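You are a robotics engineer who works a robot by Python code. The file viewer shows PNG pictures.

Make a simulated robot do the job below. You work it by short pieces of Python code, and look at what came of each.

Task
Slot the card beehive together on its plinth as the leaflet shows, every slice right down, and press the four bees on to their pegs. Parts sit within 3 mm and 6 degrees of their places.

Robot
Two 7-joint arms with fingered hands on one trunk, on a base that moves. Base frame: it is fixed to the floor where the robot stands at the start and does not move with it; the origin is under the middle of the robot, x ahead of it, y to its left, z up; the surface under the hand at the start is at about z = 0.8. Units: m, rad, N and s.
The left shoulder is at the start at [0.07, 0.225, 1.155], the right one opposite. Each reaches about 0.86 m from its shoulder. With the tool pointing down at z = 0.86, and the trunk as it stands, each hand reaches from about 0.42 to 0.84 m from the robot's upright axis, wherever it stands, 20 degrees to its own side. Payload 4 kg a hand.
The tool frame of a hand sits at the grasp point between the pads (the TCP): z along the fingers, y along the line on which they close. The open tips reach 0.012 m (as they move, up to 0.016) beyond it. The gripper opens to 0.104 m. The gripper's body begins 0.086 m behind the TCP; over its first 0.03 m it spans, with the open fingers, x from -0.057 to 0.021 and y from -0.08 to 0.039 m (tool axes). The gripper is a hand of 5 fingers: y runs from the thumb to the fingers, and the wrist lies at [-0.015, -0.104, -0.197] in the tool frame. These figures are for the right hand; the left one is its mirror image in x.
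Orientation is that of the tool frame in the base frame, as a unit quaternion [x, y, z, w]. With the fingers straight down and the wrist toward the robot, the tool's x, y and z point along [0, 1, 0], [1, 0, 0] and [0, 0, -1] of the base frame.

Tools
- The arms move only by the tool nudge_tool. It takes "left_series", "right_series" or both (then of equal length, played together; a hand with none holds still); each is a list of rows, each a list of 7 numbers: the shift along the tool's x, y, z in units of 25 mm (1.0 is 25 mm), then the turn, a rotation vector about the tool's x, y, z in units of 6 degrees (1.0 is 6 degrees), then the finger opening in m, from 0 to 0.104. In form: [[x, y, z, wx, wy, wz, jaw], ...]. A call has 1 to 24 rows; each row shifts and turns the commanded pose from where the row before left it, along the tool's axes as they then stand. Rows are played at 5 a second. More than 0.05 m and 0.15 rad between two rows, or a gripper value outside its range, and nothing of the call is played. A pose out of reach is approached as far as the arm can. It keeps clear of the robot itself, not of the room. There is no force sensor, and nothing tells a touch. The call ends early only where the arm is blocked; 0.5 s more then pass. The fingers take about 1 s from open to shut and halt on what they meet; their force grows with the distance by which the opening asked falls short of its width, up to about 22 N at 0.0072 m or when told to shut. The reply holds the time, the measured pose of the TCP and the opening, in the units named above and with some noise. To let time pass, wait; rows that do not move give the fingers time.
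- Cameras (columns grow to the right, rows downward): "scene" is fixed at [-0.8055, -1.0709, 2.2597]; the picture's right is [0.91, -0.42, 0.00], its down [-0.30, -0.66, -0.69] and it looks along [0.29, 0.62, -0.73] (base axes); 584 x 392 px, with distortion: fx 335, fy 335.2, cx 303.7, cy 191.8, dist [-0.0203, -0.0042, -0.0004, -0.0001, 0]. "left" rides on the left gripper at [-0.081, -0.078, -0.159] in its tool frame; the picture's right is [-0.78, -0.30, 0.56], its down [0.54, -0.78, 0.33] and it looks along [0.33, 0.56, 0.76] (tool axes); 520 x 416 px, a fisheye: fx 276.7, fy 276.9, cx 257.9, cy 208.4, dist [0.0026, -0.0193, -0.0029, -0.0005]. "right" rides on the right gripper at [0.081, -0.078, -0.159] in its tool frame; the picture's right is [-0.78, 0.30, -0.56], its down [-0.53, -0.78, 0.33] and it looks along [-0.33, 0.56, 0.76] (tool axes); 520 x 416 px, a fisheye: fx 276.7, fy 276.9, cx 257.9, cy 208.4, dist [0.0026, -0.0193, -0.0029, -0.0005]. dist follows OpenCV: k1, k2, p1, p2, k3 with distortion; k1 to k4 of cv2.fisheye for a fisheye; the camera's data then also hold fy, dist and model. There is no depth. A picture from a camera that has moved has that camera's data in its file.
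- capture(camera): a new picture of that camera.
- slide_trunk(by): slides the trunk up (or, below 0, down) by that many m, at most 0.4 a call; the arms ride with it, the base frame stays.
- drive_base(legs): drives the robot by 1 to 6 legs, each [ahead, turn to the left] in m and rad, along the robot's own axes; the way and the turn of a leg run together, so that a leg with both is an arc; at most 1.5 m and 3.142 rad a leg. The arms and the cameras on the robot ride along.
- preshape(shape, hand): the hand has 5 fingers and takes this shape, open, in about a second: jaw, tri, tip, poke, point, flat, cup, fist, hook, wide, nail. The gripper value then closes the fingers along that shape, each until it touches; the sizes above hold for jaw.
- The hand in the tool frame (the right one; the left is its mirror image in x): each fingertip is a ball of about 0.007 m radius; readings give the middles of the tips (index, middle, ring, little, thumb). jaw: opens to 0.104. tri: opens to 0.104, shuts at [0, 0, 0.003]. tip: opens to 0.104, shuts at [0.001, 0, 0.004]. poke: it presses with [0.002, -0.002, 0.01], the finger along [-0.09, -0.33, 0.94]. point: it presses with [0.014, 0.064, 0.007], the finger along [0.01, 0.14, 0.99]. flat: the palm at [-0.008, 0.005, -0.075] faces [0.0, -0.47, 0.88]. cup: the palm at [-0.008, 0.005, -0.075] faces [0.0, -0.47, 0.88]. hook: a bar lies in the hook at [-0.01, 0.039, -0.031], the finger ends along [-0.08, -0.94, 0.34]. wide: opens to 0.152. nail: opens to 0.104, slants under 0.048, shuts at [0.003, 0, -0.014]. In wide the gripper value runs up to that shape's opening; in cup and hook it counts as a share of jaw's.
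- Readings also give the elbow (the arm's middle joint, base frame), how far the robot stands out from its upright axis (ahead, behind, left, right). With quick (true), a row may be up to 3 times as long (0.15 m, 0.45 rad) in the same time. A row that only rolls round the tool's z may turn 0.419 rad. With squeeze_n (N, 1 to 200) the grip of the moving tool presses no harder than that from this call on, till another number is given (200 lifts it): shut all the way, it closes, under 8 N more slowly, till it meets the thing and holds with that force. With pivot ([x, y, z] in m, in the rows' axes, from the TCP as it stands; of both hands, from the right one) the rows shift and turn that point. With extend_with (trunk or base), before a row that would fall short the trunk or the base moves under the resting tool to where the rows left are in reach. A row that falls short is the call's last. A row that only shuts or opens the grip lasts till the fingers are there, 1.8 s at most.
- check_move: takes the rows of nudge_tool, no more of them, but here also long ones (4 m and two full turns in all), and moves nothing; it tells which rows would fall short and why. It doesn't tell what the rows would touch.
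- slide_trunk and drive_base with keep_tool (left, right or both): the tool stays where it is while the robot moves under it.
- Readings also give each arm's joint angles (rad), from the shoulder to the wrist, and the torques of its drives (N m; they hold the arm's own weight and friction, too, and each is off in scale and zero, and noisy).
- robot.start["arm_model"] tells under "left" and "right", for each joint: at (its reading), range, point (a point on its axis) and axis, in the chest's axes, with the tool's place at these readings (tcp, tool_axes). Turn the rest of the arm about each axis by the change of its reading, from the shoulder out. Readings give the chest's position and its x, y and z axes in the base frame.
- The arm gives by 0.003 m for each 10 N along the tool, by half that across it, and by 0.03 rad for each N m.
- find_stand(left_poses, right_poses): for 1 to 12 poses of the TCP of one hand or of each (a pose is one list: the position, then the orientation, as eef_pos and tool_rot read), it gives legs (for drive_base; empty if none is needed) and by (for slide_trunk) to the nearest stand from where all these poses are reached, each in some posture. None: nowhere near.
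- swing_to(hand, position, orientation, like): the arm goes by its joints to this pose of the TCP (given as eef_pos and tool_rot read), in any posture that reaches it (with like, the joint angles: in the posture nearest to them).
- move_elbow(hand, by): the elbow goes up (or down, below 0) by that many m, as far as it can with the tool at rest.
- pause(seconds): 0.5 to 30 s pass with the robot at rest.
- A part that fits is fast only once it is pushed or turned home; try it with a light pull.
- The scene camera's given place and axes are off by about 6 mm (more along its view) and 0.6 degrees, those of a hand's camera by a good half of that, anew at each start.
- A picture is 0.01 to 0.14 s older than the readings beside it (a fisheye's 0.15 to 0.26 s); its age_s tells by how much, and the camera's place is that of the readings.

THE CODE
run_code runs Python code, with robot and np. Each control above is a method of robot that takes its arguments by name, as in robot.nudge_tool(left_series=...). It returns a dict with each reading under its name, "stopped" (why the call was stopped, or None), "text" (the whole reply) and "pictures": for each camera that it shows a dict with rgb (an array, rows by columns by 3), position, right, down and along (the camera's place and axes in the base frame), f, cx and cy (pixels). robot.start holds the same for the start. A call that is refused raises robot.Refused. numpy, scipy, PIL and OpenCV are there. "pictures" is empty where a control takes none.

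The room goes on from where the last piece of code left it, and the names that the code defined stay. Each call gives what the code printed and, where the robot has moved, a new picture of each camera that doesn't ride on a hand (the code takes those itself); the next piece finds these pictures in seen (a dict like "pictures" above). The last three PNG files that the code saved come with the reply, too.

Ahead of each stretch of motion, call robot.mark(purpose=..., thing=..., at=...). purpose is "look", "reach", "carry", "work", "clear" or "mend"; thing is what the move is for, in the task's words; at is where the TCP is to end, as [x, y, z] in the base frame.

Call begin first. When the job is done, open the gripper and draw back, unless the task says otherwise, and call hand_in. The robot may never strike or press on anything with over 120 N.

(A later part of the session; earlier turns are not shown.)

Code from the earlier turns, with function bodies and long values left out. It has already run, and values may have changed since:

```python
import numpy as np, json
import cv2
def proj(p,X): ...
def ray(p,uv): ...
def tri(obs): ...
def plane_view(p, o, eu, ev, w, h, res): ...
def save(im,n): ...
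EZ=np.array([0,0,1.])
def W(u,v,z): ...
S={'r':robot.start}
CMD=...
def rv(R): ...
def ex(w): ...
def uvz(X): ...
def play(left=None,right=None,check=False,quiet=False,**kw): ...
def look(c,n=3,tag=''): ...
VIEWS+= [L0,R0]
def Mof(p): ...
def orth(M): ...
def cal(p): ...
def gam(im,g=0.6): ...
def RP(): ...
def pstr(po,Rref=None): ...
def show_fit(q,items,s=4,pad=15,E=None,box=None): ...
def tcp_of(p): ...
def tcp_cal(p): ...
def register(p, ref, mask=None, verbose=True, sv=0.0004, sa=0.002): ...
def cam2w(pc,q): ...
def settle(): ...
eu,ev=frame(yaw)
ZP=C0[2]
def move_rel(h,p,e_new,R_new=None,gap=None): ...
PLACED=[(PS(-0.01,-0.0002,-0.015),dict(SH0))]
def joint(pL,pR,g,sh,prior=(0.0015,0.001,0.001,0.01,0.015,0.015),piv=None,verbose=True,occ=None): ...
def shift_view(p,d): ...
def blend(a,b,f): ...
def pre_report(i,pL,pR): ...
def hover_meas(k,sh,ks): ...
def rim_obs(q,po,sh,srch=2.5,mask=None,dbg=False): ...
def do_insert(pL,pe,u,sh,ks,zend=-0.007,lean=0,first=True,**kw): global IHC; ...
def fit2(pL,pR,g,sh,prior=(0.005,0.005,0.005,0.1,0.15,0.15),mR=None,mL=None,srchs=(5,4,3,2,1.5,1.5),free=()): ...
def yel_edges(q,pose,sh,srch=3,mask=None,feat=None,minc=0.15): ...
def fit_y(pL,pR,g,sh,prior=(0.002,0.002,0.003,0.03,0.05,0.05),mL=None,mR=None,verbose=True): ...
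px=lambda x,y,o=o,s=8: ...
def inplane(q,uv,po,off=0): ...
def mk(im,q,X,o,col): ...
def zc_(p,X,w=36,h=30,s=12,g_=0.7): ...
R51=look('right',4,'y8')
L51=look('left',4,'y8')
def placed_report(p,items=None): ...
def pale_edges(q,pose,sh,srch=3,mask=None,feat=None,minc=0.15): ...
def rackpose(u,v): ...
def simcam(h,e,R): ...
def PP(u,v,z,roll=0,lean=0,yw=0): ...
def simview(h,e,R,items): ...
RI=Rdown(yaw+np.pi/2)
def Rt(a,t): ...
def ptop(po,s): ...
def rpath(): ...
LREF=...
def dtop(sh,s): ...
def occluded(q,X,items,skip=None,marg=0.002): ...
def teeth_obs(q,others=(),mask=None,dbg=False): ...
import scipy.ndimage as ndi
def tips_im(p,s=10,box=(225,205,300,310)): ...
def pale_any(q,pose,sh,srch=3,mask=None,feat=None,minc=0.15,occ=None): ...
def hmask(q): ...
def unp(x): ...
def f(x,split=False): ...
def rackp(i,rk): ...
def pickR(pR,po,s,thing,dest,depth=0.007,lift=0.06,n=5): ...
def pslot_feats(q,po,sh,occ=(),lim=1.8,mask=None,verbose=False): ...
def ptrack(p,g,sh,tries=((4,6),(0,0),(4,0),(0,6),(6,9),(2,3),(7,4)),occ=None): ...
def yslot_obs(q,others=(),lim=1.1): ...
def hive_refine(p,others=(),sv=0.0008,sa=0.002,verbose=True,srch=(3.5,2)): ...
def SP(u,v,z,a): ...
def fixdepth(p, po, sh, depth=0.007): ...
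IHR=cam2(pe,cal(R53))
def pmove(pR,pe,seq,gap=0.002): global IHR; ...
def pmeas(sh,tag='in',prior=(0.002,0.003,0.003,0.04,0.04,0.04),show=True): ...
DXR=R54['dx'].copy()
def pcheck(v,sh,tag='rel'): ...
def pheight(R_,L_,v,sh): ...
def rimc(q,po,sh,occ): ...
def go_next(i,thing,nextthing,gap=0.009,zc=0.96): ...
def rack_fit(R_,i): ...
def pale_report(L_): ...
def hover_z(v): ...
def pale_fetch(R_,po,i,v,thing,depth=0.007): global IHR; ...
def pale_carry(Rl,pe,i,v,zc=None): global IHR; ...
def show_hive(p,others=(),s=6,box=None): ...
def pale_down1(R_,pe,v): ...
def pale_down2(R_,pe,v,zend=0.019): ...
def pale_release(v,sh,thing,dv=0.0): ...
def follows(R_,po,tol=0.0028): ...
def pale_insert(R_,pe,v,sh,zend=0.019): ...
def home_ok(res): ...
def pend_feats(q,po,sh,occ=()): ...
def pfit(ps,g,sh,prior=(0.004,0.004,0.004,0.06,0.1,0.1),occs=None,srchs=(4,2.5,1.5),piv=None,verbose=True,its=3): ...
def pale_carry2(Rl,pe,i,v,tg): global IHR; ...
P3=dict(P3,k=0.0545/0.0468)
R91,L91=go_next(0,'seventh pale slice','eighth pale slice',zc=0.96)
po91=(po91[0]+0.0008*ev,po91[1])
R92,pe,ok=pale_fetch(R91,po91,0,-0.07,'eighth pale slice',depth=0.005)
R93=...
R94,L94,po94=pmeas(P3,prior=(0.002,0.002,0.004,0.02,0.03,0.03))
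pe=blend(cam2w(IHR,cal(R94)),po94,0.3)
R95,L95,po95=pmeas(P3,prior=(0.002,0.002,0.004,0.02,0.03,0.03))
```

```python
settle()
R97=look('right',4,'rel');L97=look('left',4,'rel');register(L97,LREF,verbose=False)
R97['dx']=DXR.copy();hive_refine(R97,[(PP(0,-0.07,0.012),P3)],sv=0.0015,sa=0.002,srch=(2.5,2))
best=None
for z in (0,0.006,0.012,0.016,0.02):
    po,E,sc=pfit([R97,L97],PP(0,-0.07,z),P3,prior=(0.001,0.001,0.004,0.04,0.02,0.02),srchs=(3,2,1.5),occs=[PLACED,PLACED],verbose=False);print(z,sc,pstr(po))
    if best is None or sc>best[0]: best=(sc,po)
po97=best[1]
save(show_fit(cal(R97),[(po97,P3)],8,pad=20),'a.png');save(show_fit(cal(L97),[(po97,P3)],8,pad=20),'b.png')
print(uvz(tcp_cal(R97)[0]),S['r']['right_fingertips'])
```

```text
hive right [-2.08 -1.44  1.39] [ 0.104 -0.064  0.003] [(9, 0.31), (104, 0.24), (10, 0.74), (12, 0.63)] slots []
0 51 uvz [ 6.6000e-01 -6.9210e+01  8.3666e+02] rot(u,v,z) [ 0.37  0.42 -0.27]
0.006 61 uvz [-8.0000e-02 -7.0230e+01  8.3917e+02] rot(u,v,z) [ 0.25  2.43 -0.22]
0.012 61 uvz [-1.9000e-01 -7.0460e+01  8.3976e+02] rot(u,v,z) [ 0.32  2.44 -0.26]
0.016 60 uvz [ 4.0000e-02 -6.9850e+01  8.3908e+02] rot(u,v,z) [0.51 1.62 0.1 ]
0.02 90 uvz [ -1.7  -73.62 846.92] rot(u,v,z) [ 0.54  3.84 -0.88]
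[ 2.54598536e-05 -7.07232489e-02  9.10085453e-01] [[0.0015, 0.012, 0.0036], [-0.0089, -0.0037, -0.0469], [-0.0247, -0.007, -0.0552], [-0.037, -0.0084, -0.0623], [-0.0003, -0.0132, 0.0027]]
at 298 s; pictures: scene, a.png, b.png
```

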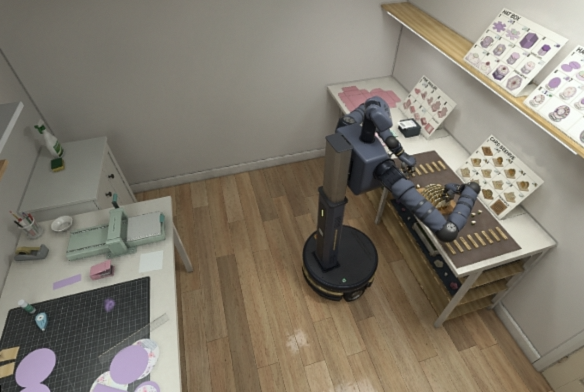

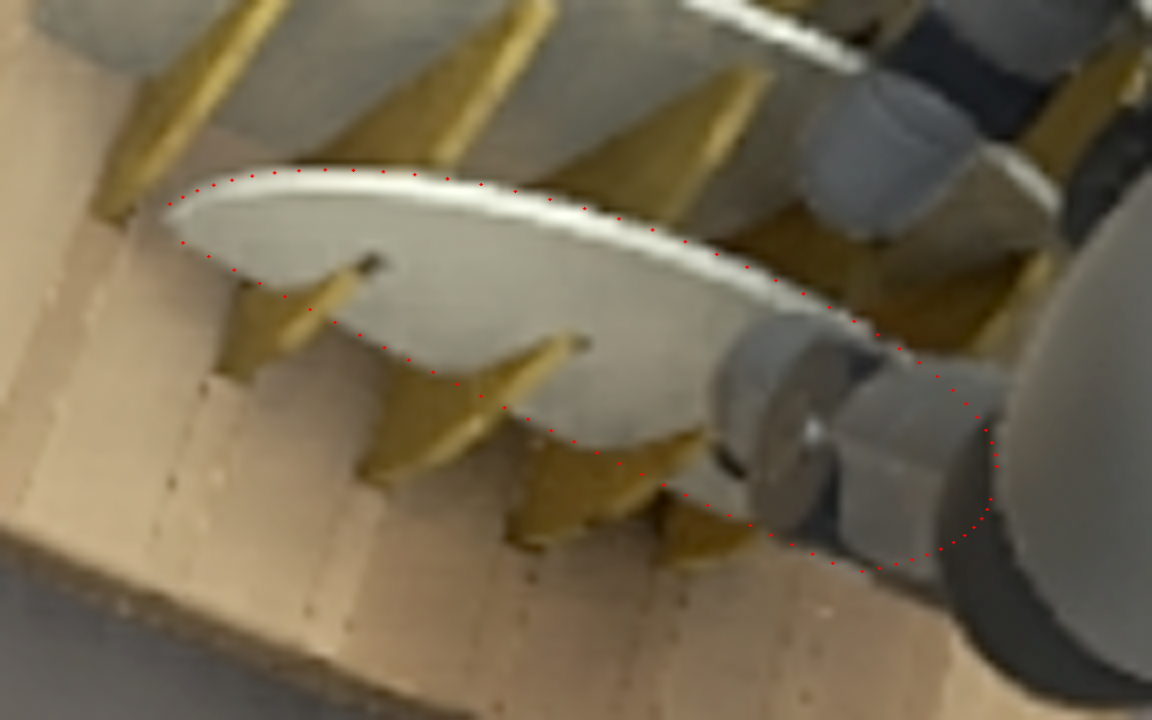

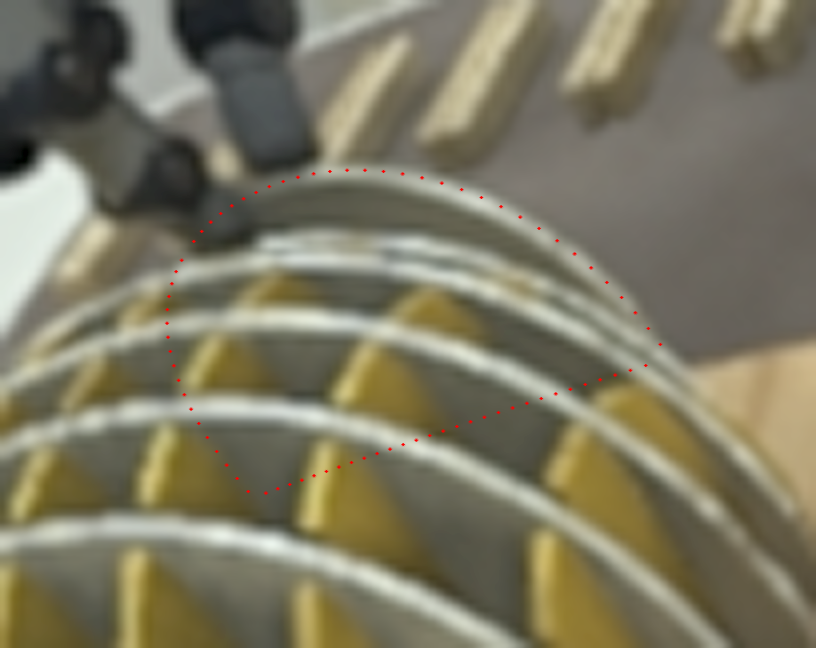

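```python
po97,E,sc=pfit([R97,L97],po97,P3,prior=(0.003,0.003,0.004,0.06,0.1,0.05),srchs=(3,2,1.5),occs=[PLACED,PLACED]);print(ptop(po97,P3))
e,R=tcp_of(L51);q=cal(R51);res=0.0002
im=plane_view(q,e+R@np.array([0,-0.04,-0.05]),R[:,1],R[:,2],0.1,0.07,res).copy()
for y in np.arange(-0.04,0.06,0.005): cv2.line(im,(int((y+0.04)/res),0),(int((y+0.04)/res),350),(255,0,0) if abs(y)<1e-6 else (0,120,255),1)
for z in np.arange(-0.05,0.02,0.005): cv2.line(im,(0,int((z+0.05)/res)),(500,int((z+0.05)/res)),(255,0,0) if abs(z)<1e-6 else (0,120,255),1)
save(cv2.resize(im,None,fx=2,fy=2),'a.png');print(L51['read']['left_fingertips'],np.degrees(rv(tcp_cal(R97)[1]@RI.T))@RP())
```

```text
pfit uvz [ -1.71 -73.76 846.95] rot(u,v,z) [ 0.49  4.29 -1.06] [[45.0, -74.6, 17.1], [-48.4, -72.9, 24.1]] [(31, 0.4), (1, 1.33), (1, 0.51), (28, 0.2), (10, 1.42), 0, 0, (28, 0.36)] moved [-0.1 -0.3  0. ] [ 0.5  0.1 -0.2] ends [[-0.3], []]
[ 0.0023687  -0.07425739  0.90129557]
[[-0.0013, 0.0104, 0.004], [0.0087, -0.0037, -0.0472], [0.0252, -0.0068, -0.0566], [0.0358, -0.0095, -0.0616], [-0.0006, -0.0117, 0.0031]] [ 3.03893231 -0.16732523 -5.1209626 ]
at 298 s; pictures: a.png
```

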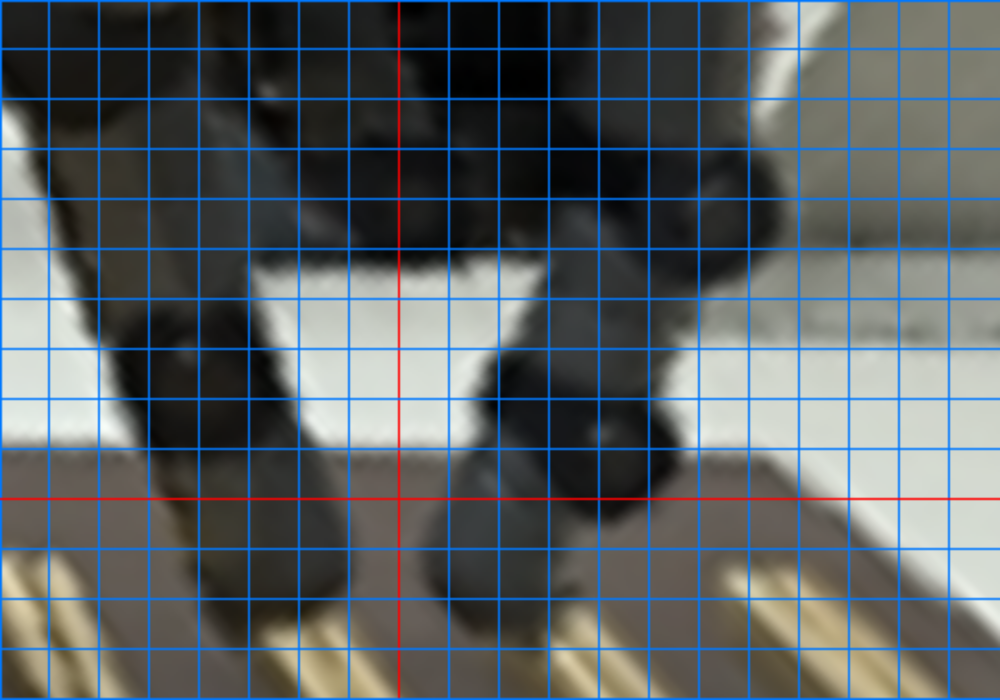

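```python
top=ptop(po97,P3)
tgt=W(top[0],top[1]+0.0012,ZP+0.0742)
robot.mark(purpose='mend',thing='eighth pale slice',at=tgt.tolist())
a=move_rel('right',R97,tgt);c=CMD['right'];d=a[0]-c[0];print(d@RP())
r=play(right=[(c[0]+d*[0.8,0.8,0.35],c[1],0.009),(c[0]+d*[1,1,0.8],c[1],0.009),(a[0],c[1],0.009),(a[0],c[1],0.002)],squeeze_n=4)
print(r['right_fingertips'][0],r['right_fingertips'][4])
c=CMD['right']
play(right=[(c[0]+0.0018*EZ+0.0012*ev,c[1],0.002),(c[0]+0.0022*EZ+0.0038*ev-0.0012*eu,c[1],0.002)]);settle()
R98=look('right',4,'in');L98=look('left',4,'in');register(L98,LREF,verbose=False)
R98['dx']=DXR.copy();hive_refine(R98,[(PP(0,-0.07,0.022),P3)],sv=0.0015,sa=0.002,srch=(2.5,2))
g=(po97[0]+0.0022*EZ+0.0038*ev,po97[1])
po98,E,sc=pfit([R98,L98],g,P3,prior=(0.003,0.003,0.004,0.06,0.1,0.06),srchs=(4,3,2,1.5),occs=[PLACED,PLACED]);print(ptop(po98,P3),uvz(tcp_cal(R98)[0]))
save(show_fit(cal(R98),[(po98,P3)],8,pad=20),'a.png');save(show_fit(cal(L98),[(po98,P3)],8,pad=20),'b.png')
```

```text
[ 0.00234324 -0.00233414 -0.00955117]
right t 300.6 uvz [  4.  -74.1 902.4] err mm [ 0.8  1.1 -1.6] deg [ 0.03  0.28 -0.22] gap 0.0 q [ 0.66  1.27 -0.7   1.91  1.88 -1.17 -0.92] chest z 1.156
[0.0024, 0.0054, 0.0041] [0.0003, -0.0073, 0.0037]
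right t 301.3 uvz [  4.2 -71.3 902.8] err mm [ 2.1 -0.1 -3.4] deg [ 0.03  0.28 -0.22] gap 0.0 q [ 0.66  1.27 -0.7   1.92  1.87 -1.18 -0.9 ] chest z 1.156
  hive right [-1.26 -1.67 -0.05] [0.08  0.015 0.04 ] [(10, 0.36), (102, 0.22), (17, 0.79), (15, 0.85)] slots []
pfit uvz [ -1.92 -73.03 849.12] rot(u,v,z) [-2.15  4.74  1.31] [[44.7, -72.0, 18.9], [-48.6, -74.0, 26.7]] [(28, 0.42), (1, 1.51), (1, 0.21), (25, 0.29), (11, 1.23), 0, 0, (27, 0.47)] moved [-0.9 -0.1 -0.1] [0.4 2.7 2.3] ends [[-0.0], []]
[ 0.00255266 -0.07093053  0.9033964 ] [ 0.00160359 -0.06970435  0.90348808]
at 302 s; pictures: scene, a.png, b.png
```

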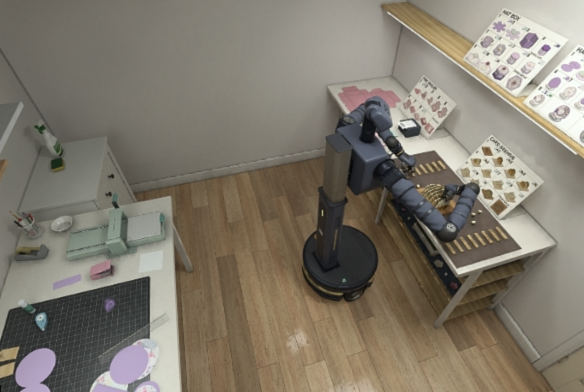

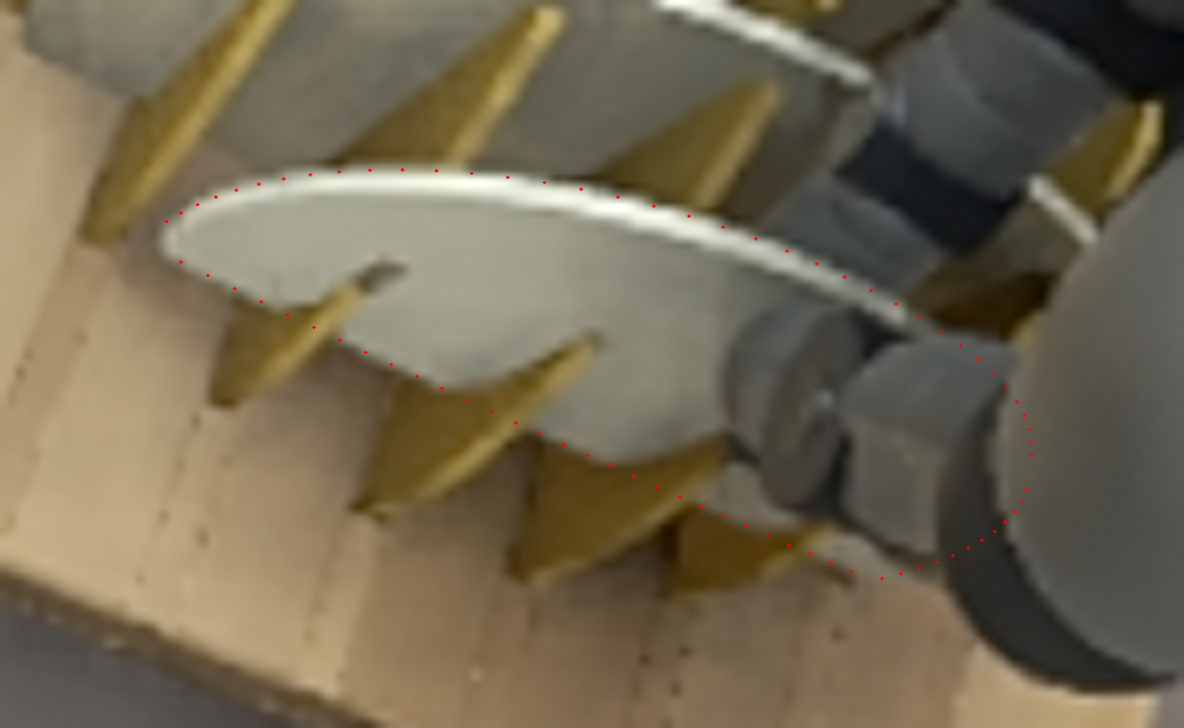

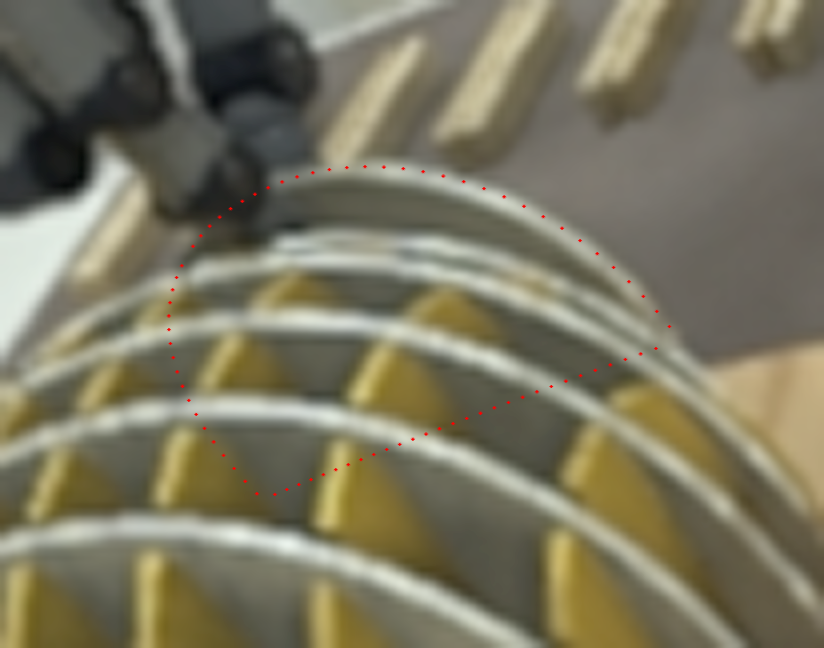

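```python
t1=PP(-0.0003,-0.0693,0.0238,roll=0.8,lean=-0.8);print(pstr(t1))
pmove(R98,po98,[blend(po98,t1,0.35),blend(po98,t1,0.7),t1])
R99,L99,po99=pmeas(P3,prior=(0.003,0.003,0.004,0.06,0.08,0.05));print(ptop(po99,P3),uvz(tcp_cal(R99)[0]),S['r']['right_fingertips'][0],S['r']['right_fingertips'][4])
```

```text
uvz [-3.0000e-01 -6.9300e+01  8.5013e+02] rot(u,v,z) [0.8  0.8  0.01]
right t 302.7 uvz [ 8.00e-01 -6.94e+01  9.06e+02] err mm [ 0.9  1.  -1.4] deg [ 0.03 -0.05 -0.03] gap 0.0 q [ 0.58  1.34 -0.67  1.97  1.92 -1.03 -0.96] chest z 1.156
  hive right [-2.4  -1.84 -0.3 ] [ 0.044 -0.007 -0.016] [(10, 0.47), (103, 0.31), (18, 1.01), (12, 0.7)] slots []
pred uvz [-3.2000e-01 -6.8650e+01  8.4985e+02] rot(u,v,z) [0.7  0.63 0.09]
pfit uvz [-6.0000e-01 -6.9020e+01  8.5014e+02] rot(u,v,z) [ 0.67  0.43 -0.52] [[46.2, -69.4, 23.5], [-47.4, -68.6, 24.2]] [(17, 0.48), 0, 0, (25, 0.3), (7, 1.57), 0, 0, (22, 0.35)] moved [-0.3  0.4  0.3] [-0.2  0.  -0.6] ends [[], []]
[-1.93103614e-04 -6.96561095e-02  9.04631473e-01] [-6.51534697e-04 -6.80720314e-02  9.04432150e-01] [0.0024, 0.0054, 0.0041] [0.0003, -0.0073, 0.0037]
at 303 s; pictures: scene, a.png, b.png
```

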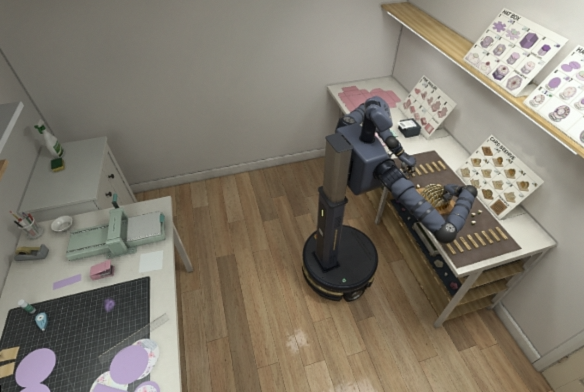

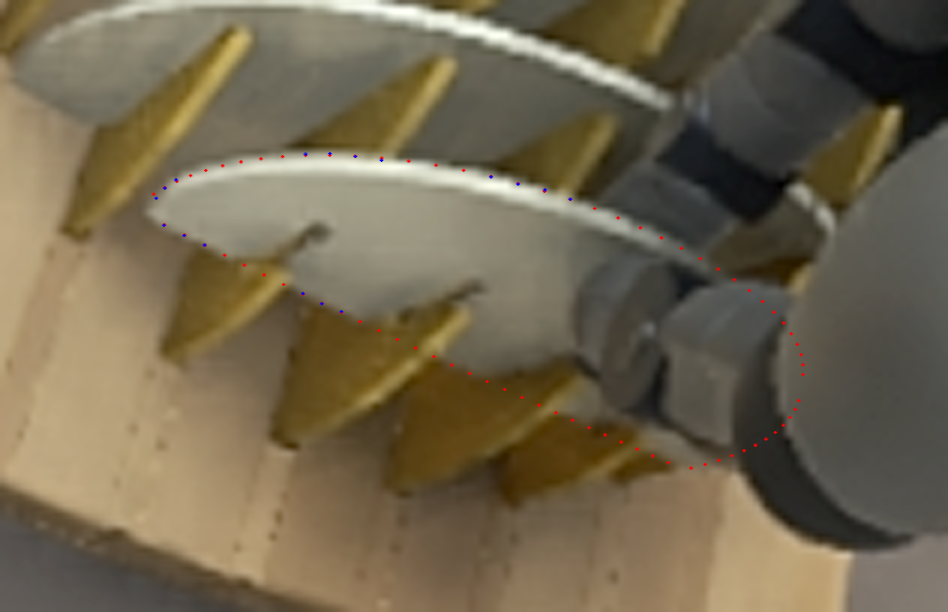

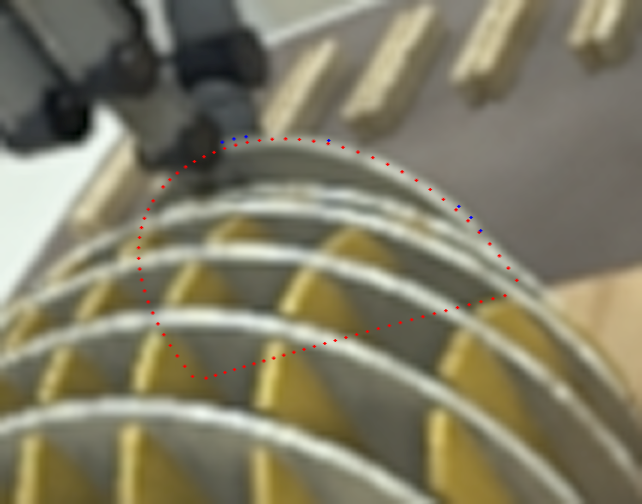

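```python
c=CMD['right']
play(right=[(c[0]-0.002*EZ-0.0003*ev,c[1],0.002),(c[0]-0.0033*EZ-0.0003*ev,c[1],0.002)],quiet=True)
c=CMD['right'];robot.mark(purpose='clear',thing='eighth pale slice',at=(c[0]+0.02*EZ).tolist())
play(right=[(c[0],c[1],0.008),(c[0]+0.004*EZ-0.001*ev,c[1],0.008),(c[0]+0.012*EZ-0.003*ev,c[1],0.008)]);settle()
R100=look('right',4,'rel');L100=look('left',4,'rel');register(L100,LREF,verbose=False)
g=PP(0,-0.07,0);R100['dx']=DXR.copy();hive_refine(R100,[(g,P3)],sv=0.0015,sa=0.002,srch=(2.5,2))
s_,r,sz,sv=rimc(cal(R100),g,P3,PLACED);print(len(r),np.median(-r/sz) if len(r) else None)
save(show_hive(R100,[(g,P3)],6),'a.png')
```

```text
right t 306.3 uvz [ 6.000e-01 -7.250e+01  9.139e+02] err mm [ 0.8  1.3 -2.2] deg [ 0.03 -0.05 -0.03] gap 0.0099 q [ 0.59  1.36 -0.65  1.98  1.94 -1.05 -0.96] chest z 1.156
  hive right [-2.72 -0.9  -0.11] [ 0.029  0.026 -0.082] [(9, 0.29), (110, 0.28), (23, 1.35), (14, 0.8)] slots []
34 -0.18984923307536103
at 307 s; pictures: scene, a.png
```

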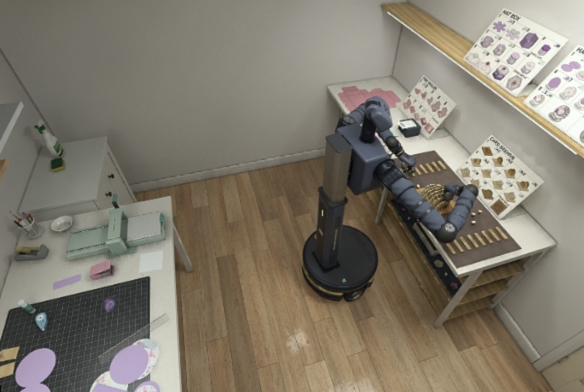

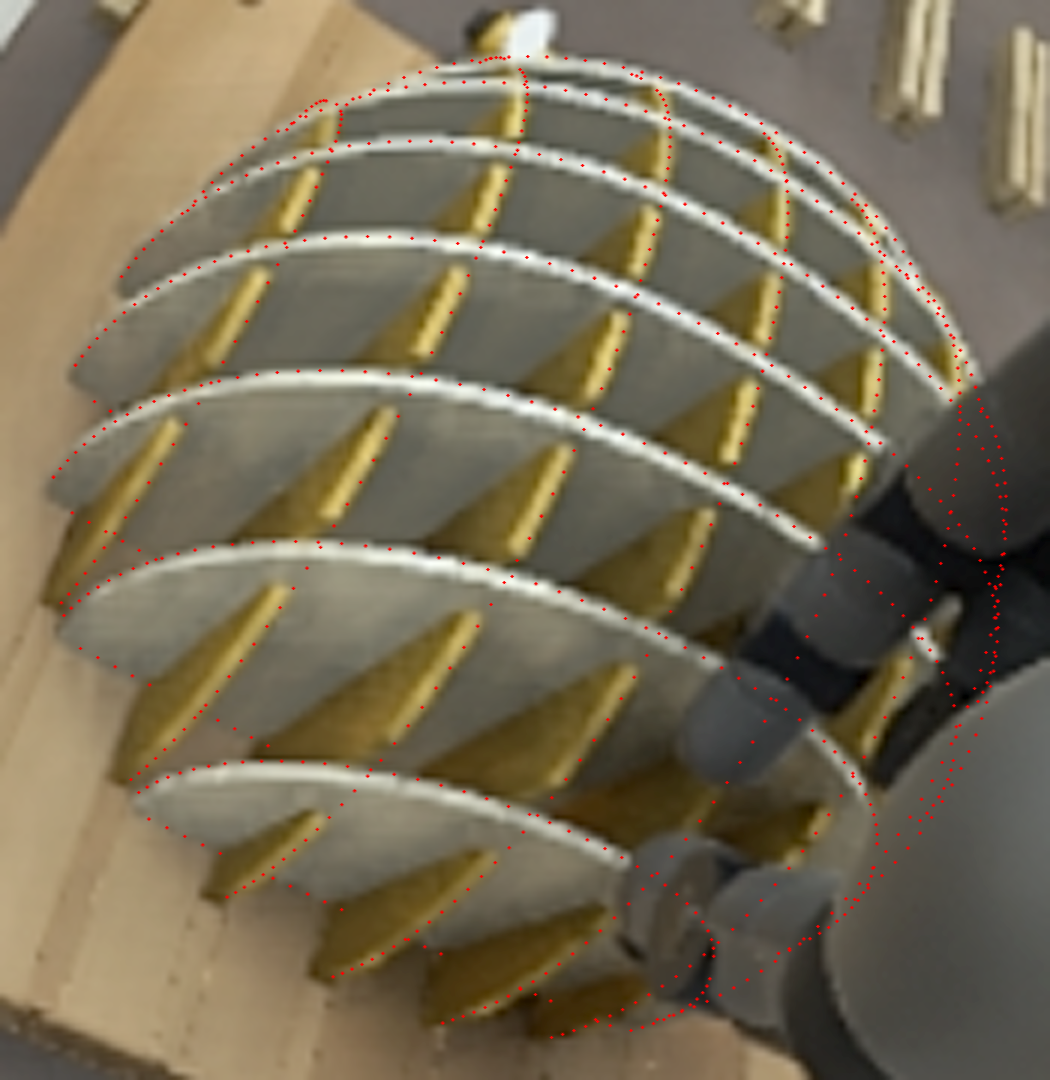

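```python
PLACED.append((PP(0,-0.07,0),P3))
BEE0=[uvz(np.array([x,y,0.82]))[:2] for x,y in((0.434,-0.083),(0.628,-0.391),(0.575,-0.39),(0.535,-0.435))];print(np.round(BEE0,4))
def patch(p,X,half=0.028,n=280,g_=0.75):
    # upright virtual view centred on X
    q=cal(p);d=X-q['position'];D=np.linalg.norm(d);d/=D;r=np.cross(d,EZ);r/=np.linalg.norm(r);dn=np.cross(d,r)
    im=gam(plane_view(q,X-half*r-half*dn,r,dn,2*half+1e-9,2*half+1e-9,2*half/n),g_).copy()
    cv2.putText(im,f"{p['cam'][0]} {p['tag']} d{D:.2f} el{np.degrees(np.arcsin(-d[2])):.0f} az{np.degrees(np.arctan2(d@ev,d@eu)):.0f}",(2,12),0,0.4,(255,0,0),1);return im
def vis_views(X,maxd=0.33):
    out=[]
    for i,p in enumerate(VIEWS):
        q=cal(p);d=X-q['position'];D=np.linalg.norm(d)
        if D>maxd or d@q['along']<0.45*D: continue
        uv=proj(q,X)
        if not(14<uv[0]<506 and 14<uv[1]<402): continue
        if not hmask(q)[int(uv[1])-9:int(uv[1])+10,int(uv[0])-9:int(uv[0])+10].all(): continue
        if any(np.linalg.norm(cal(VIEWS[j])['position']-q['position'])<0.035 for j,_ in out): continue
        out.append((i,D))
    return out
ims=[]
for b in (0,3):
    X=W(*BEE0[b],0.82);vv=sorted(vis_views(X,0.36),key=lambda a:a[1])[:15];print(b,vv)
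    I=[patch(VIEWS[i],X) for i,_ in vv];I+=[np.zeros_like(I[0])]*(-len(I)%5)
    save(np.vstack([np.hstack(I[k:k+5]) for k in range(0,len(I),5)]),'a.png' if b==0 else 'b.png')
```

```text
[[-0.0287  0.1255]
 [ 0.2057 -0.1531]
 [ 0.1531 -0.1593]
 [ 0.1196 -0.2094]]
0 [(54, np.float64(0.25963108614039265)), (72, np.float64(0.2604258783206623)), (64, np.float64(0.26462174059533333)), (46, np.float64(0.27115565857525276)), (90, np.float64(0.27218562119834033)), (86, np.float64(0.28238416962907037)), (105, np.float64(0.2896386595930472)), (66, np.float64(0.30162402834195867)), (156, np.float64(0.30526927720297947)), (48, np.float64(0.3154721440290997)), (174, np.float64(0.3161944759787568)), (22, np.float64(0.32413530763980625)), (92, np.float64(0.32491034682133746)), (58, np.float64(0.32856523203731025)), (101, np.float64(0.33447182104064443))]
3 [(116, np.float64(0.25328908688697327)), (103, np.float64(0.25729668110826337)), (127, np.float64(0.2582048892233237)), (4, np.float64(0.2588389191938811)), (138, np.float64(0.274258530264783)), (92, np.float64(0.28540250769578834)), (149, np.float64(0.2874462055830371)), (118, np.float64(0.2894669623043432)), (58, np.float64(0.31195194817911664)), (160, np.float64(0.31456663514589417)), (101, np.float64(0.31606234580921705)), (151, np.float64(0.320053672998018)), (171, np.float64(0.3321707093246928)), (162, np.float64(0.3433088579577606)), (34, np.float64(0.34458039116748657))]
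at 307 s; pictures: a.png, b.png
```

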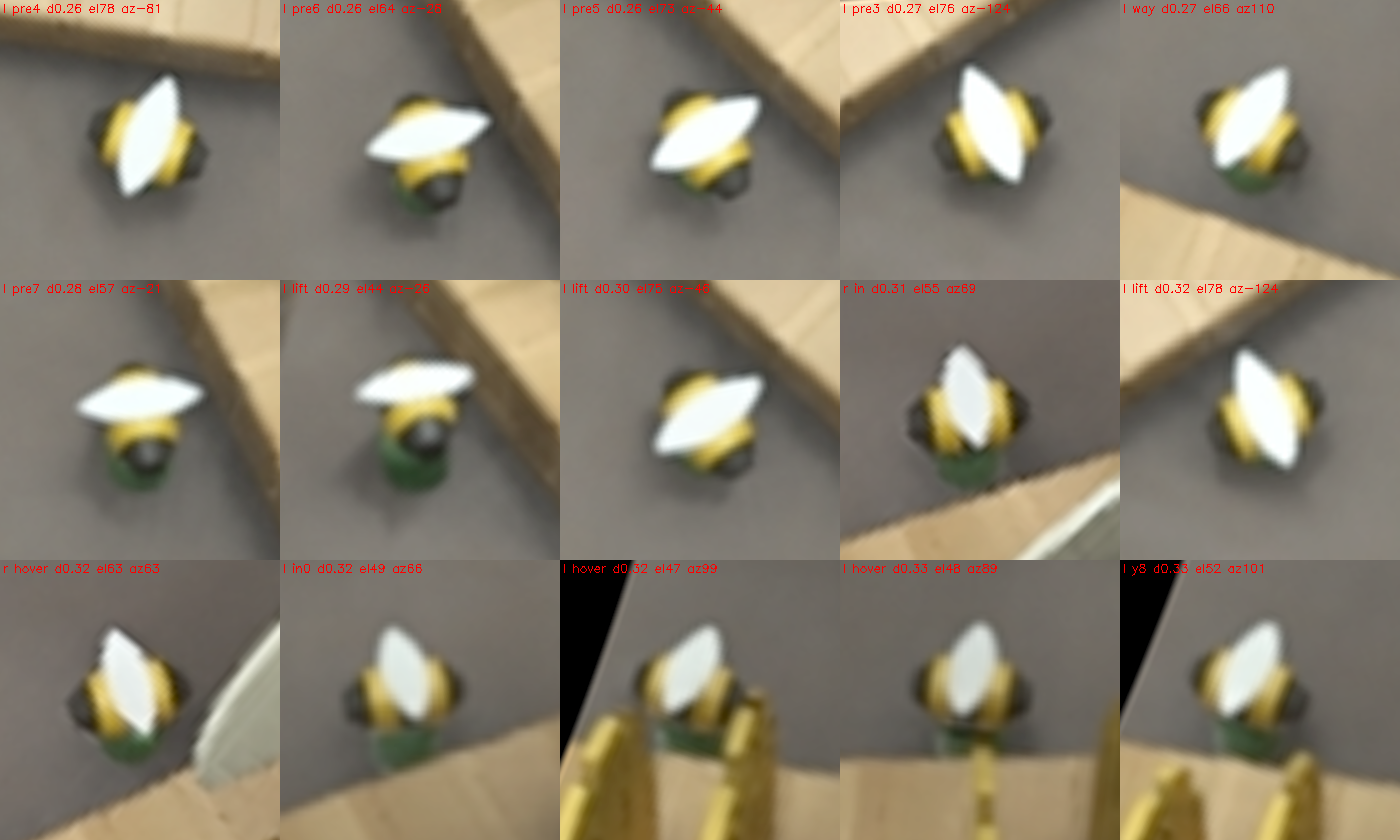

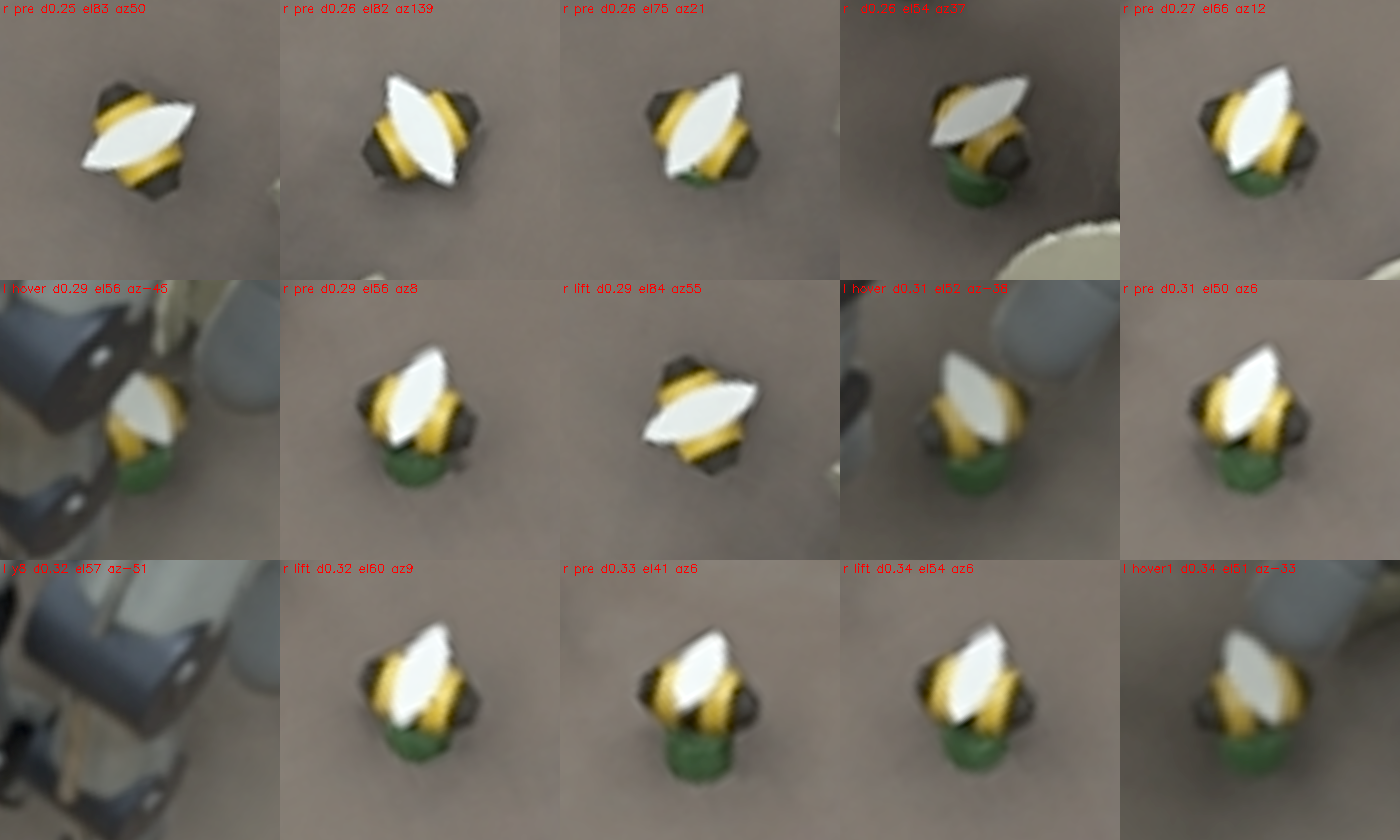

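```python
XF,e_=tri([(cal(L51),np.array([902,122])/2.5),(cal(R51),np.array([907,893])/2.5)]);print(uvz(XF),e_)
# plinth corners in the panel, from the left view
cl=np.array([[822,97],[922,42],[984,146],[888,201]])/2.5
X10,_=tri([(cal(L51),np.array([620,312])/2.5),(cal(LREF),np.array([150+85/4,10+585/4]))]);print(uvz(X10),_)
vv=sorted(vis_views(XF,0.42),key=lambda a:a[1]);print([(i,VIEWS[i]['cam'],VIEWS[i]['tag'],round(d,3)) for i,d in vv][:20])
I=[patch(VIEWS[i],XF,0.05,400,1.0) for i,_ in vv[:8]];I+=[np.zeros_like(I[0])]*(-len(I)%4)
save(np.vstack([np.hstack(I[k:k+4]) for k in range(0,len(I),4)]),'a.png')
I=[]
for su,sv_ in((-1,-1),(1,-1),(1,1),(-1,1)):
    X=W(0.0885*su,0.0885*sv_,ZP+0.004);vv=[a for a in sorted(vis_views(X,0.32),key=lambda a:a[1])][:7];J=[patch(VIEWS[i],X,0.012,200) for i,_ in vv];J+=[np.zeros_like(J[0])]*(7-len(J));I.append(np.hstack(J))
save(np.vstack(I),'b.png')
```

```text
[ 0.32233823 -0.16593594  0.83520755] [array([-0.41, -1.09]), array([-1.18, -0.06])]
[0.30439268 0.02959872 0.84554809] [array([-2.54, -0.99]), array([ 1.83, -0.09])]
[(103, 'right', 'pre', np.float64(0.304)), (116, 'right', 'pre', np.float64(0.331)), (118, 'right', 'lift', np.float64(0.357)), (127, 'right', 'pre', np.float64(0.36)), (92, 'left', 'hover', np.float64(0.391)), (138, 'right', 'pre', np.float64(0.397)), (4, 'right', '', np.float64(0.401)), (101, 'left', 'y8', np.float64(0.409))]
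at 307 s; pictures: a.png, b.png
```

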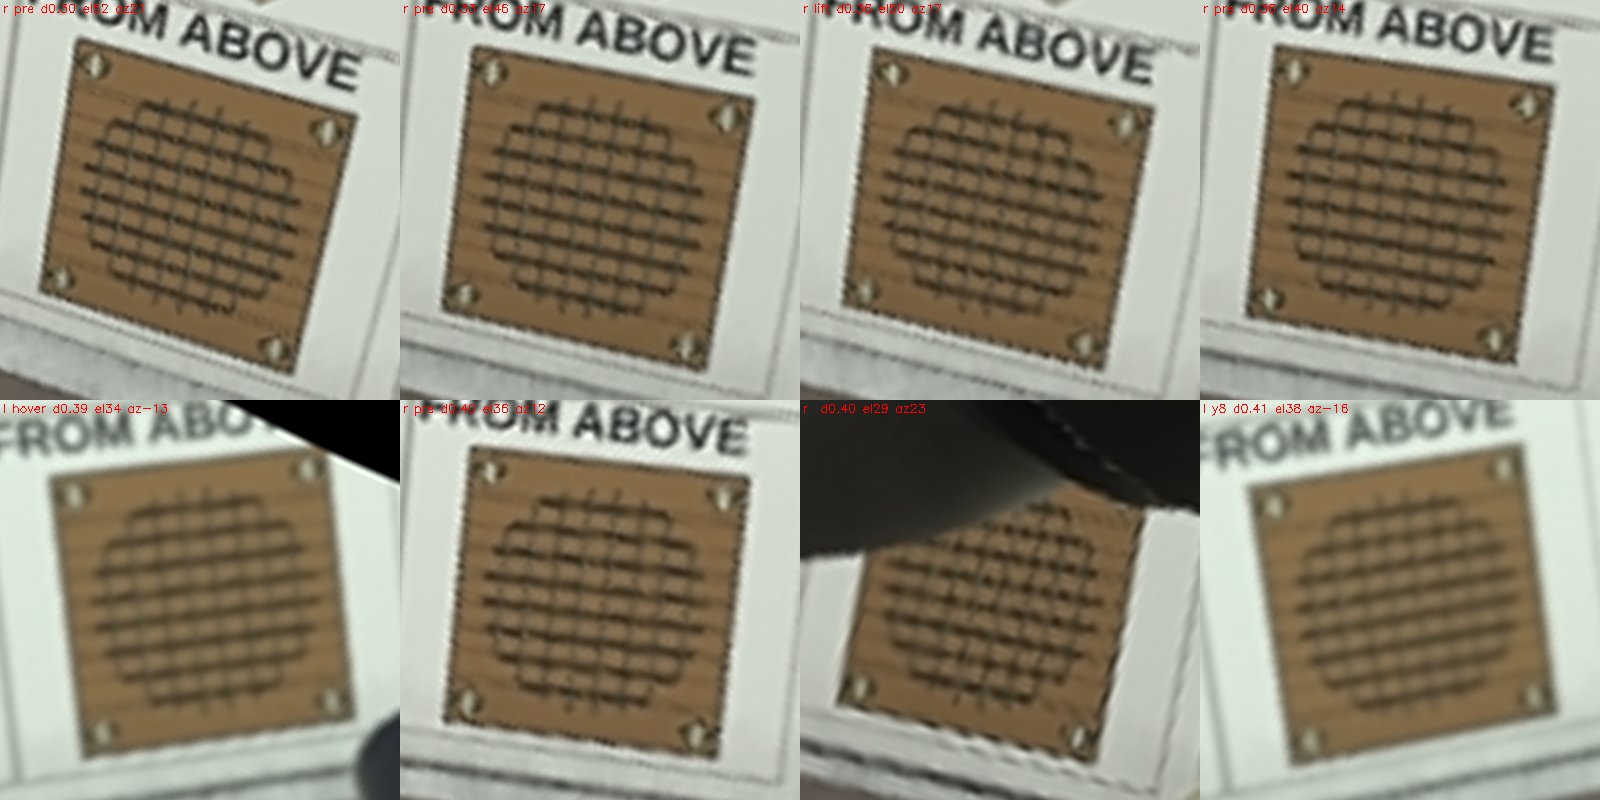

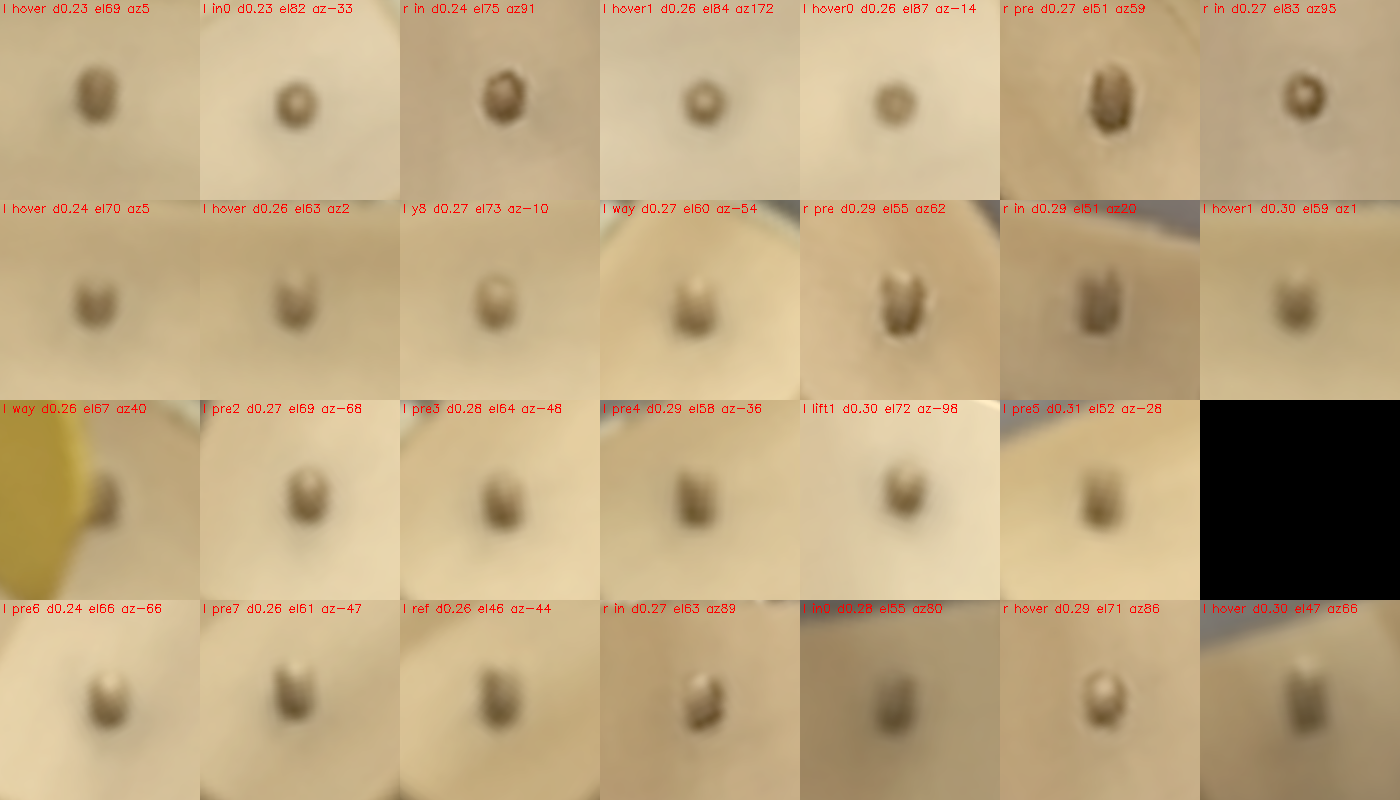

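```python
BG=dict(rs=0.0065,hs=0.010,a=0.0125,b=0.007,zc=0.0155,aw=0.013,bw=0.0045,cw=0.0012,zw=0.0225,s1=0.0025,s2=0.0078,pw=2.0)
ZM=0.8063
def bee_render(o,D,po,G):
    # o camera place, D rays (...,3); bee frame: x body, y wing, z up, origin socket bottom. classes 0 bg 1 green 2 yellow 3 black 4 white
    O_=(o-po[0])@po[1];d=D@po[1];tb=np.full(D.shape[:-1],9.0);cl=np.zeros(D.shape[:-1],int)
    def ell(c,r):
        oo=(O_-c)/r;dd=d/r;A=(dd*dd).sum(-1);B=dd@oo;C=oo@oo-1;di=B*B-A*C
        return np.where(di>0,(-B-np.sqrt(np.abs(di)))/A,9.0)
    A=d[...,0]**2+d[...,1]**2+1e-12;B=d[...,0]*O_[0]+d[...,1]*O_[1];C=O_[0]**2+O_[1]**2-G['rs']**2;di=B*B-A*C
    t0=(-B-np.sqrt(np.abs(di)))/A;t1=(-B+np.sqrt(np.abs(di)))/A;za=(G['hs']-O_[2])/d[...,2];zb=(0-O_[2])/d[...,2]
    lo=np.maximum(t0,np.minimum(za,zb));hi=np.minimum(t1,np.maximum(za,zb));k=(di>0)&(lo<hi);tb[k]=lo[k];cl[k]=1
    t=ell(np.array([0,0,G['zc']]),np.array([G['a'],G['b'],G['b']]));k=t<tb;x=np.abs(O_[0]+t*d[...,0]);tb[k]=t[k];cl[k]=np.where((x>G['s1'])&(x<G['s2']),2,3)[k]
    t=ell(np.array([0,0,G['zw']]),np.array([G['bw'],G['aw'],G['cw']]));k=t<tb;tb[k]=t[k];cl[k]=4
    return cl
class BV:
    def __init__(s,p,X,hw=None,mask=None,ss=3,q=None):
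        s.p=p;s.q=q=q or cal(p);c=proj(q,X);hw=hw or int(0.021/np.linalg.norm(X-q['position'])*277)+2;s.hw=hw
        s.u0,s.v0=(np.round(c).astype(int)-hw);n=2*hw+1;s.n=n;s.ss=ss
        g=(np.arange(n*ss)+0.5)/ss-0.5;U,V=np.meshgrid(s.u0+g,s.v0+g);s.D=ray(q,np.stack([U,V],-1))
        s.I=p['f32'][s.v0:s.v0+n,s.u0:s.u0+n].astype(float);s.m=np.ones((n,n),bool) if mask is None else mask[s.v0:s.v0+n,s.u0:s.u0+n]>0
        s.sig=0.75 if p['cam']=='left' else 0.5;s.w=None
    def layers(s,po,G,sh=(0,0,0)):
        cl=bee_render(s.q['position']+np.asarray(sh),s.D,po,G);Ls=np.stack([(cl==k) for k in range(5)],-1).astype(np.float32)
        Ls=cv2.GaussianBlur(Ls.reshape(s.n*s.ss,s.n*s.ss,5),(0,0),s.sig*s.ss);return Ls.reshape(s.n,s.ss,s.n,s.ss,5).mean((1,3))
    def prep(s,po,G,sh=(0,0,0),grow=3):
        L=s.layers(po,G,sh);s.w=(cv2.dilate((L[...,0]<0.6).astype(np.uint8),np.ones((2*grow+1,2*grow+1)))>0)&s.m
        hole=(cv2.dilate((L[...,0]<0.9).astype(np.uint8),np.ones((3,3)))>0)|~s.m
        s.B=cv2.inpaint(np.clip(s.I,0,255).astype(np.uint8),hole.astype(np.uint8),3,cv2.INPAINT_TELEA).astype(float)
        A=L[s.w][:,1:];y=(s.I-L[...,:1]*s.B)[s.w];C0_=np.array([[45,85,45],[190,150,40],[50,47,42],[225,230,230]],float)
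        s.C=np.linalg.solve(A.T@A+0.3*np.eye(4),A.T@y+0.3*C0_)
    def img(s,po,G,sh=(0,0,0)):
        L=s.layers(po,G,sh);return L[...,:1]*s.B+L[...,1:]@s.C
    def res(s,po,G,sh=(0,0,0)):
        r=(s.img(po,G,sh)-s.I)[s.w];l=r.mean(1,keepdims=True);return np.c_[l*0.8,(r-l)*1.3].ravel()/25
def BP(u,v,z,a,tu=0,tv=0): return (W(u,v,z),ex(eu*np.radians(tu)+ev*np.radians(tv))@RP()@ex([0,0,np.radians(a)]))
def gn(f,x,st,its=4):
    x=np.array(x,float);st=np.array(st)
    for it in range(its):
        r=f(x);w=1/np.sqrt(1+(r/1.5)**2);J=np.stack([(f(x+st*e)-f(x-st*e))/2 for e in np.eye(len(x))],1)
        x=x+st*np.linalg.solve((J*w[:,None]**2).T@J+1e-3*np.eye(len(x)),-(J*w[:,None]**2).T@r)
    return x
def wing_init(p,X):
    q=cal(p);res=0.0003;im=plane_view(q,X+0.025*eu+0.025*ev,-ev,-eu,0.05,0.05,res).astype(float);m=(im.min(2)>175)&(im[...,2]>im[...,0]-12)
    lab,n=ndi.label(m);cs=ndi.center_of_mass(m,lab,range(1,n+1));ar=ndi.sum(m,lab,range(1,n+1));k=np.argmin([np.hypot(c[0]-83,c[1]-83)+(99 if a<500 else 0) for c,a in zip(cs,ar)])+1
    j,i=np.where(lab==k);P=np.c_[0.025-j*res,0.025-i*res];w,V=np.linalg.eigh(np.cov(P.T));d=V[:,1]
    return uvz(X)[:2]+P.mean(0),(np.degrees(np.arctan2(d[1],d[0]))+180)%180-90
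BEES=[]
for b,iv in((0,54),(1,103),(2,103),(3,116)):
    c,a=wing_init(VIEWS[iv],W(*BEE0[b],ZM+0.0225));BEES.append([c[0],c[1],a]);print(b,c.round(4),round(a,1))
sets=[(0,[54,72,64,46,86,105,156,174]),(3,[116,103,127,4,138,149,160,171])]
bvs=[(b,BV(VIEWS[i],W(*BEES[b][:2],ZM+0.014))) for b,ii in sets for i in ii]
shf=[np.zeros(3) for _ in bvs]
keys=['rs','hs','a','b','zc','aw','bw','zw','s1','s2']
for rnd in range(3):
    for k,(b,v) in enumerate(bvs):
        po=BP(*BEES[b][:2],ZM,BEES[b][2]);M=orth(Mof(v.q))[:,:2];v.prep(po,BG,shf[k])
        x=gn(lambda x:v.res(po,BG,M@x),M.T@shf[k],[0.0003]*2,3);shf[k]=M@x;v.prep(po,BG,shf[k])
    def f(x):
        G=dict(BG,**dict(zip(keys,x[:10])));return np.concatenate([v.res(BP(*BEES[b][:2],ZM,x[10+(b>0)]),G,shf[k]+np.outer([1],EZ)[0]*0) for k,(b,v) in enumerate(bvs)])
    x=gn(f,[BG[k] for k in keys]+[BEES[0][2],BEES[3][2]],[0.0003]*10+[1.5,1.5],2);BG.update(dict(zip(keys,x[:10])));BEES[0][2],BEES[3][2]=x[10:]
    print({k:round(BG[k]*1e3,1) for k in keys},x[10:].round(1))
I=[np.vstack([cv2.resize(np.clip(a,0,255).astype(np.uint8),(180,180),interpolation=cv2.INTER_CUBIC) for a in(v.I,v.img(BP(*BEES[b][:2],ZM,BEES[b][2]),BG,shf[k]))]) for k,(b,v) in enumerate(bvs)]
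save(np.vstack([np.hstack(I[:8]),np.hstack(I[8:])]),'a.png');print((np.array(shf)@RP()*1e3).round(1))
```

```text
0 [-0.0304  0.126 ] -11.3
1 [ 0.2053 -0.1526] 50.0
2 [ 0.1555 -0.1597] 65.2
3 [ 0.1192 -0.2095] 78.1
{'rs': np.float64(6.9), 'hs': np.float64(11.9), 'a': np.float64(12.4), 'b': np.float64(6.9), 'zc': np.float64(15.7), 'aw': np.float64(11.7), 'bw': np.float64(4.4), 'zw': np.float64(22.4), 's1': np.float64(2.6), 's2': np.float64(7.7)} [-11.3  78. ]
{'rs': np.float64(7.3), 'hs': np.float64(12.1), 'a': np.float64(12.4), 'b': np.float64(6.8), 'zc': np.float64(15.8), 'aw': np.float64(11.6), 'bw': np.float64(4.4), 'zw': np.float64(22.4), 's1': np.float64(2.7), 's2': np.float64(7.6)} [-11.3  77.9]
{'rs': np.float64(7.6), 'hs': np.float64(12.7), 'a': np.float64(12.4), 'b': np.float64(6.7), 'zc': np.float64(15.8), 'aw': np.float64(11.5), 'bw': np.float64(4.4), 'zw': np.float64(22.4), 's1': np.float64(2.7), 's2': np.float64(7.6)} [-11.3  77.9]
[[-0.   0.   0. ]
 [ 1.2  0.8  1.2]
 [-0.1  0.7  0.2]
 [ 0.9  0.6  0.9]
 [-0.7  0.1 -0.4]
 [-1.7 -0.3 -1.8]
 [ 0.6 -0.3  0.1]
 [ 0.4 -0.3  0. ]
 [ 0.2 -0.2  0.2]
 [ 0.5 -0.9  0.7]
 [-0.9  0.2 -0.7]
 [-0.4 -0.4 -0.8]
 [-0.8 -0.6 -0.3]
 [-0.4 -0.9  0.1]
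 [-0.6 -2.3  0.6]
 [ 0.4 -0.3  0.4]]
at 307 s; pictures: a.png
```

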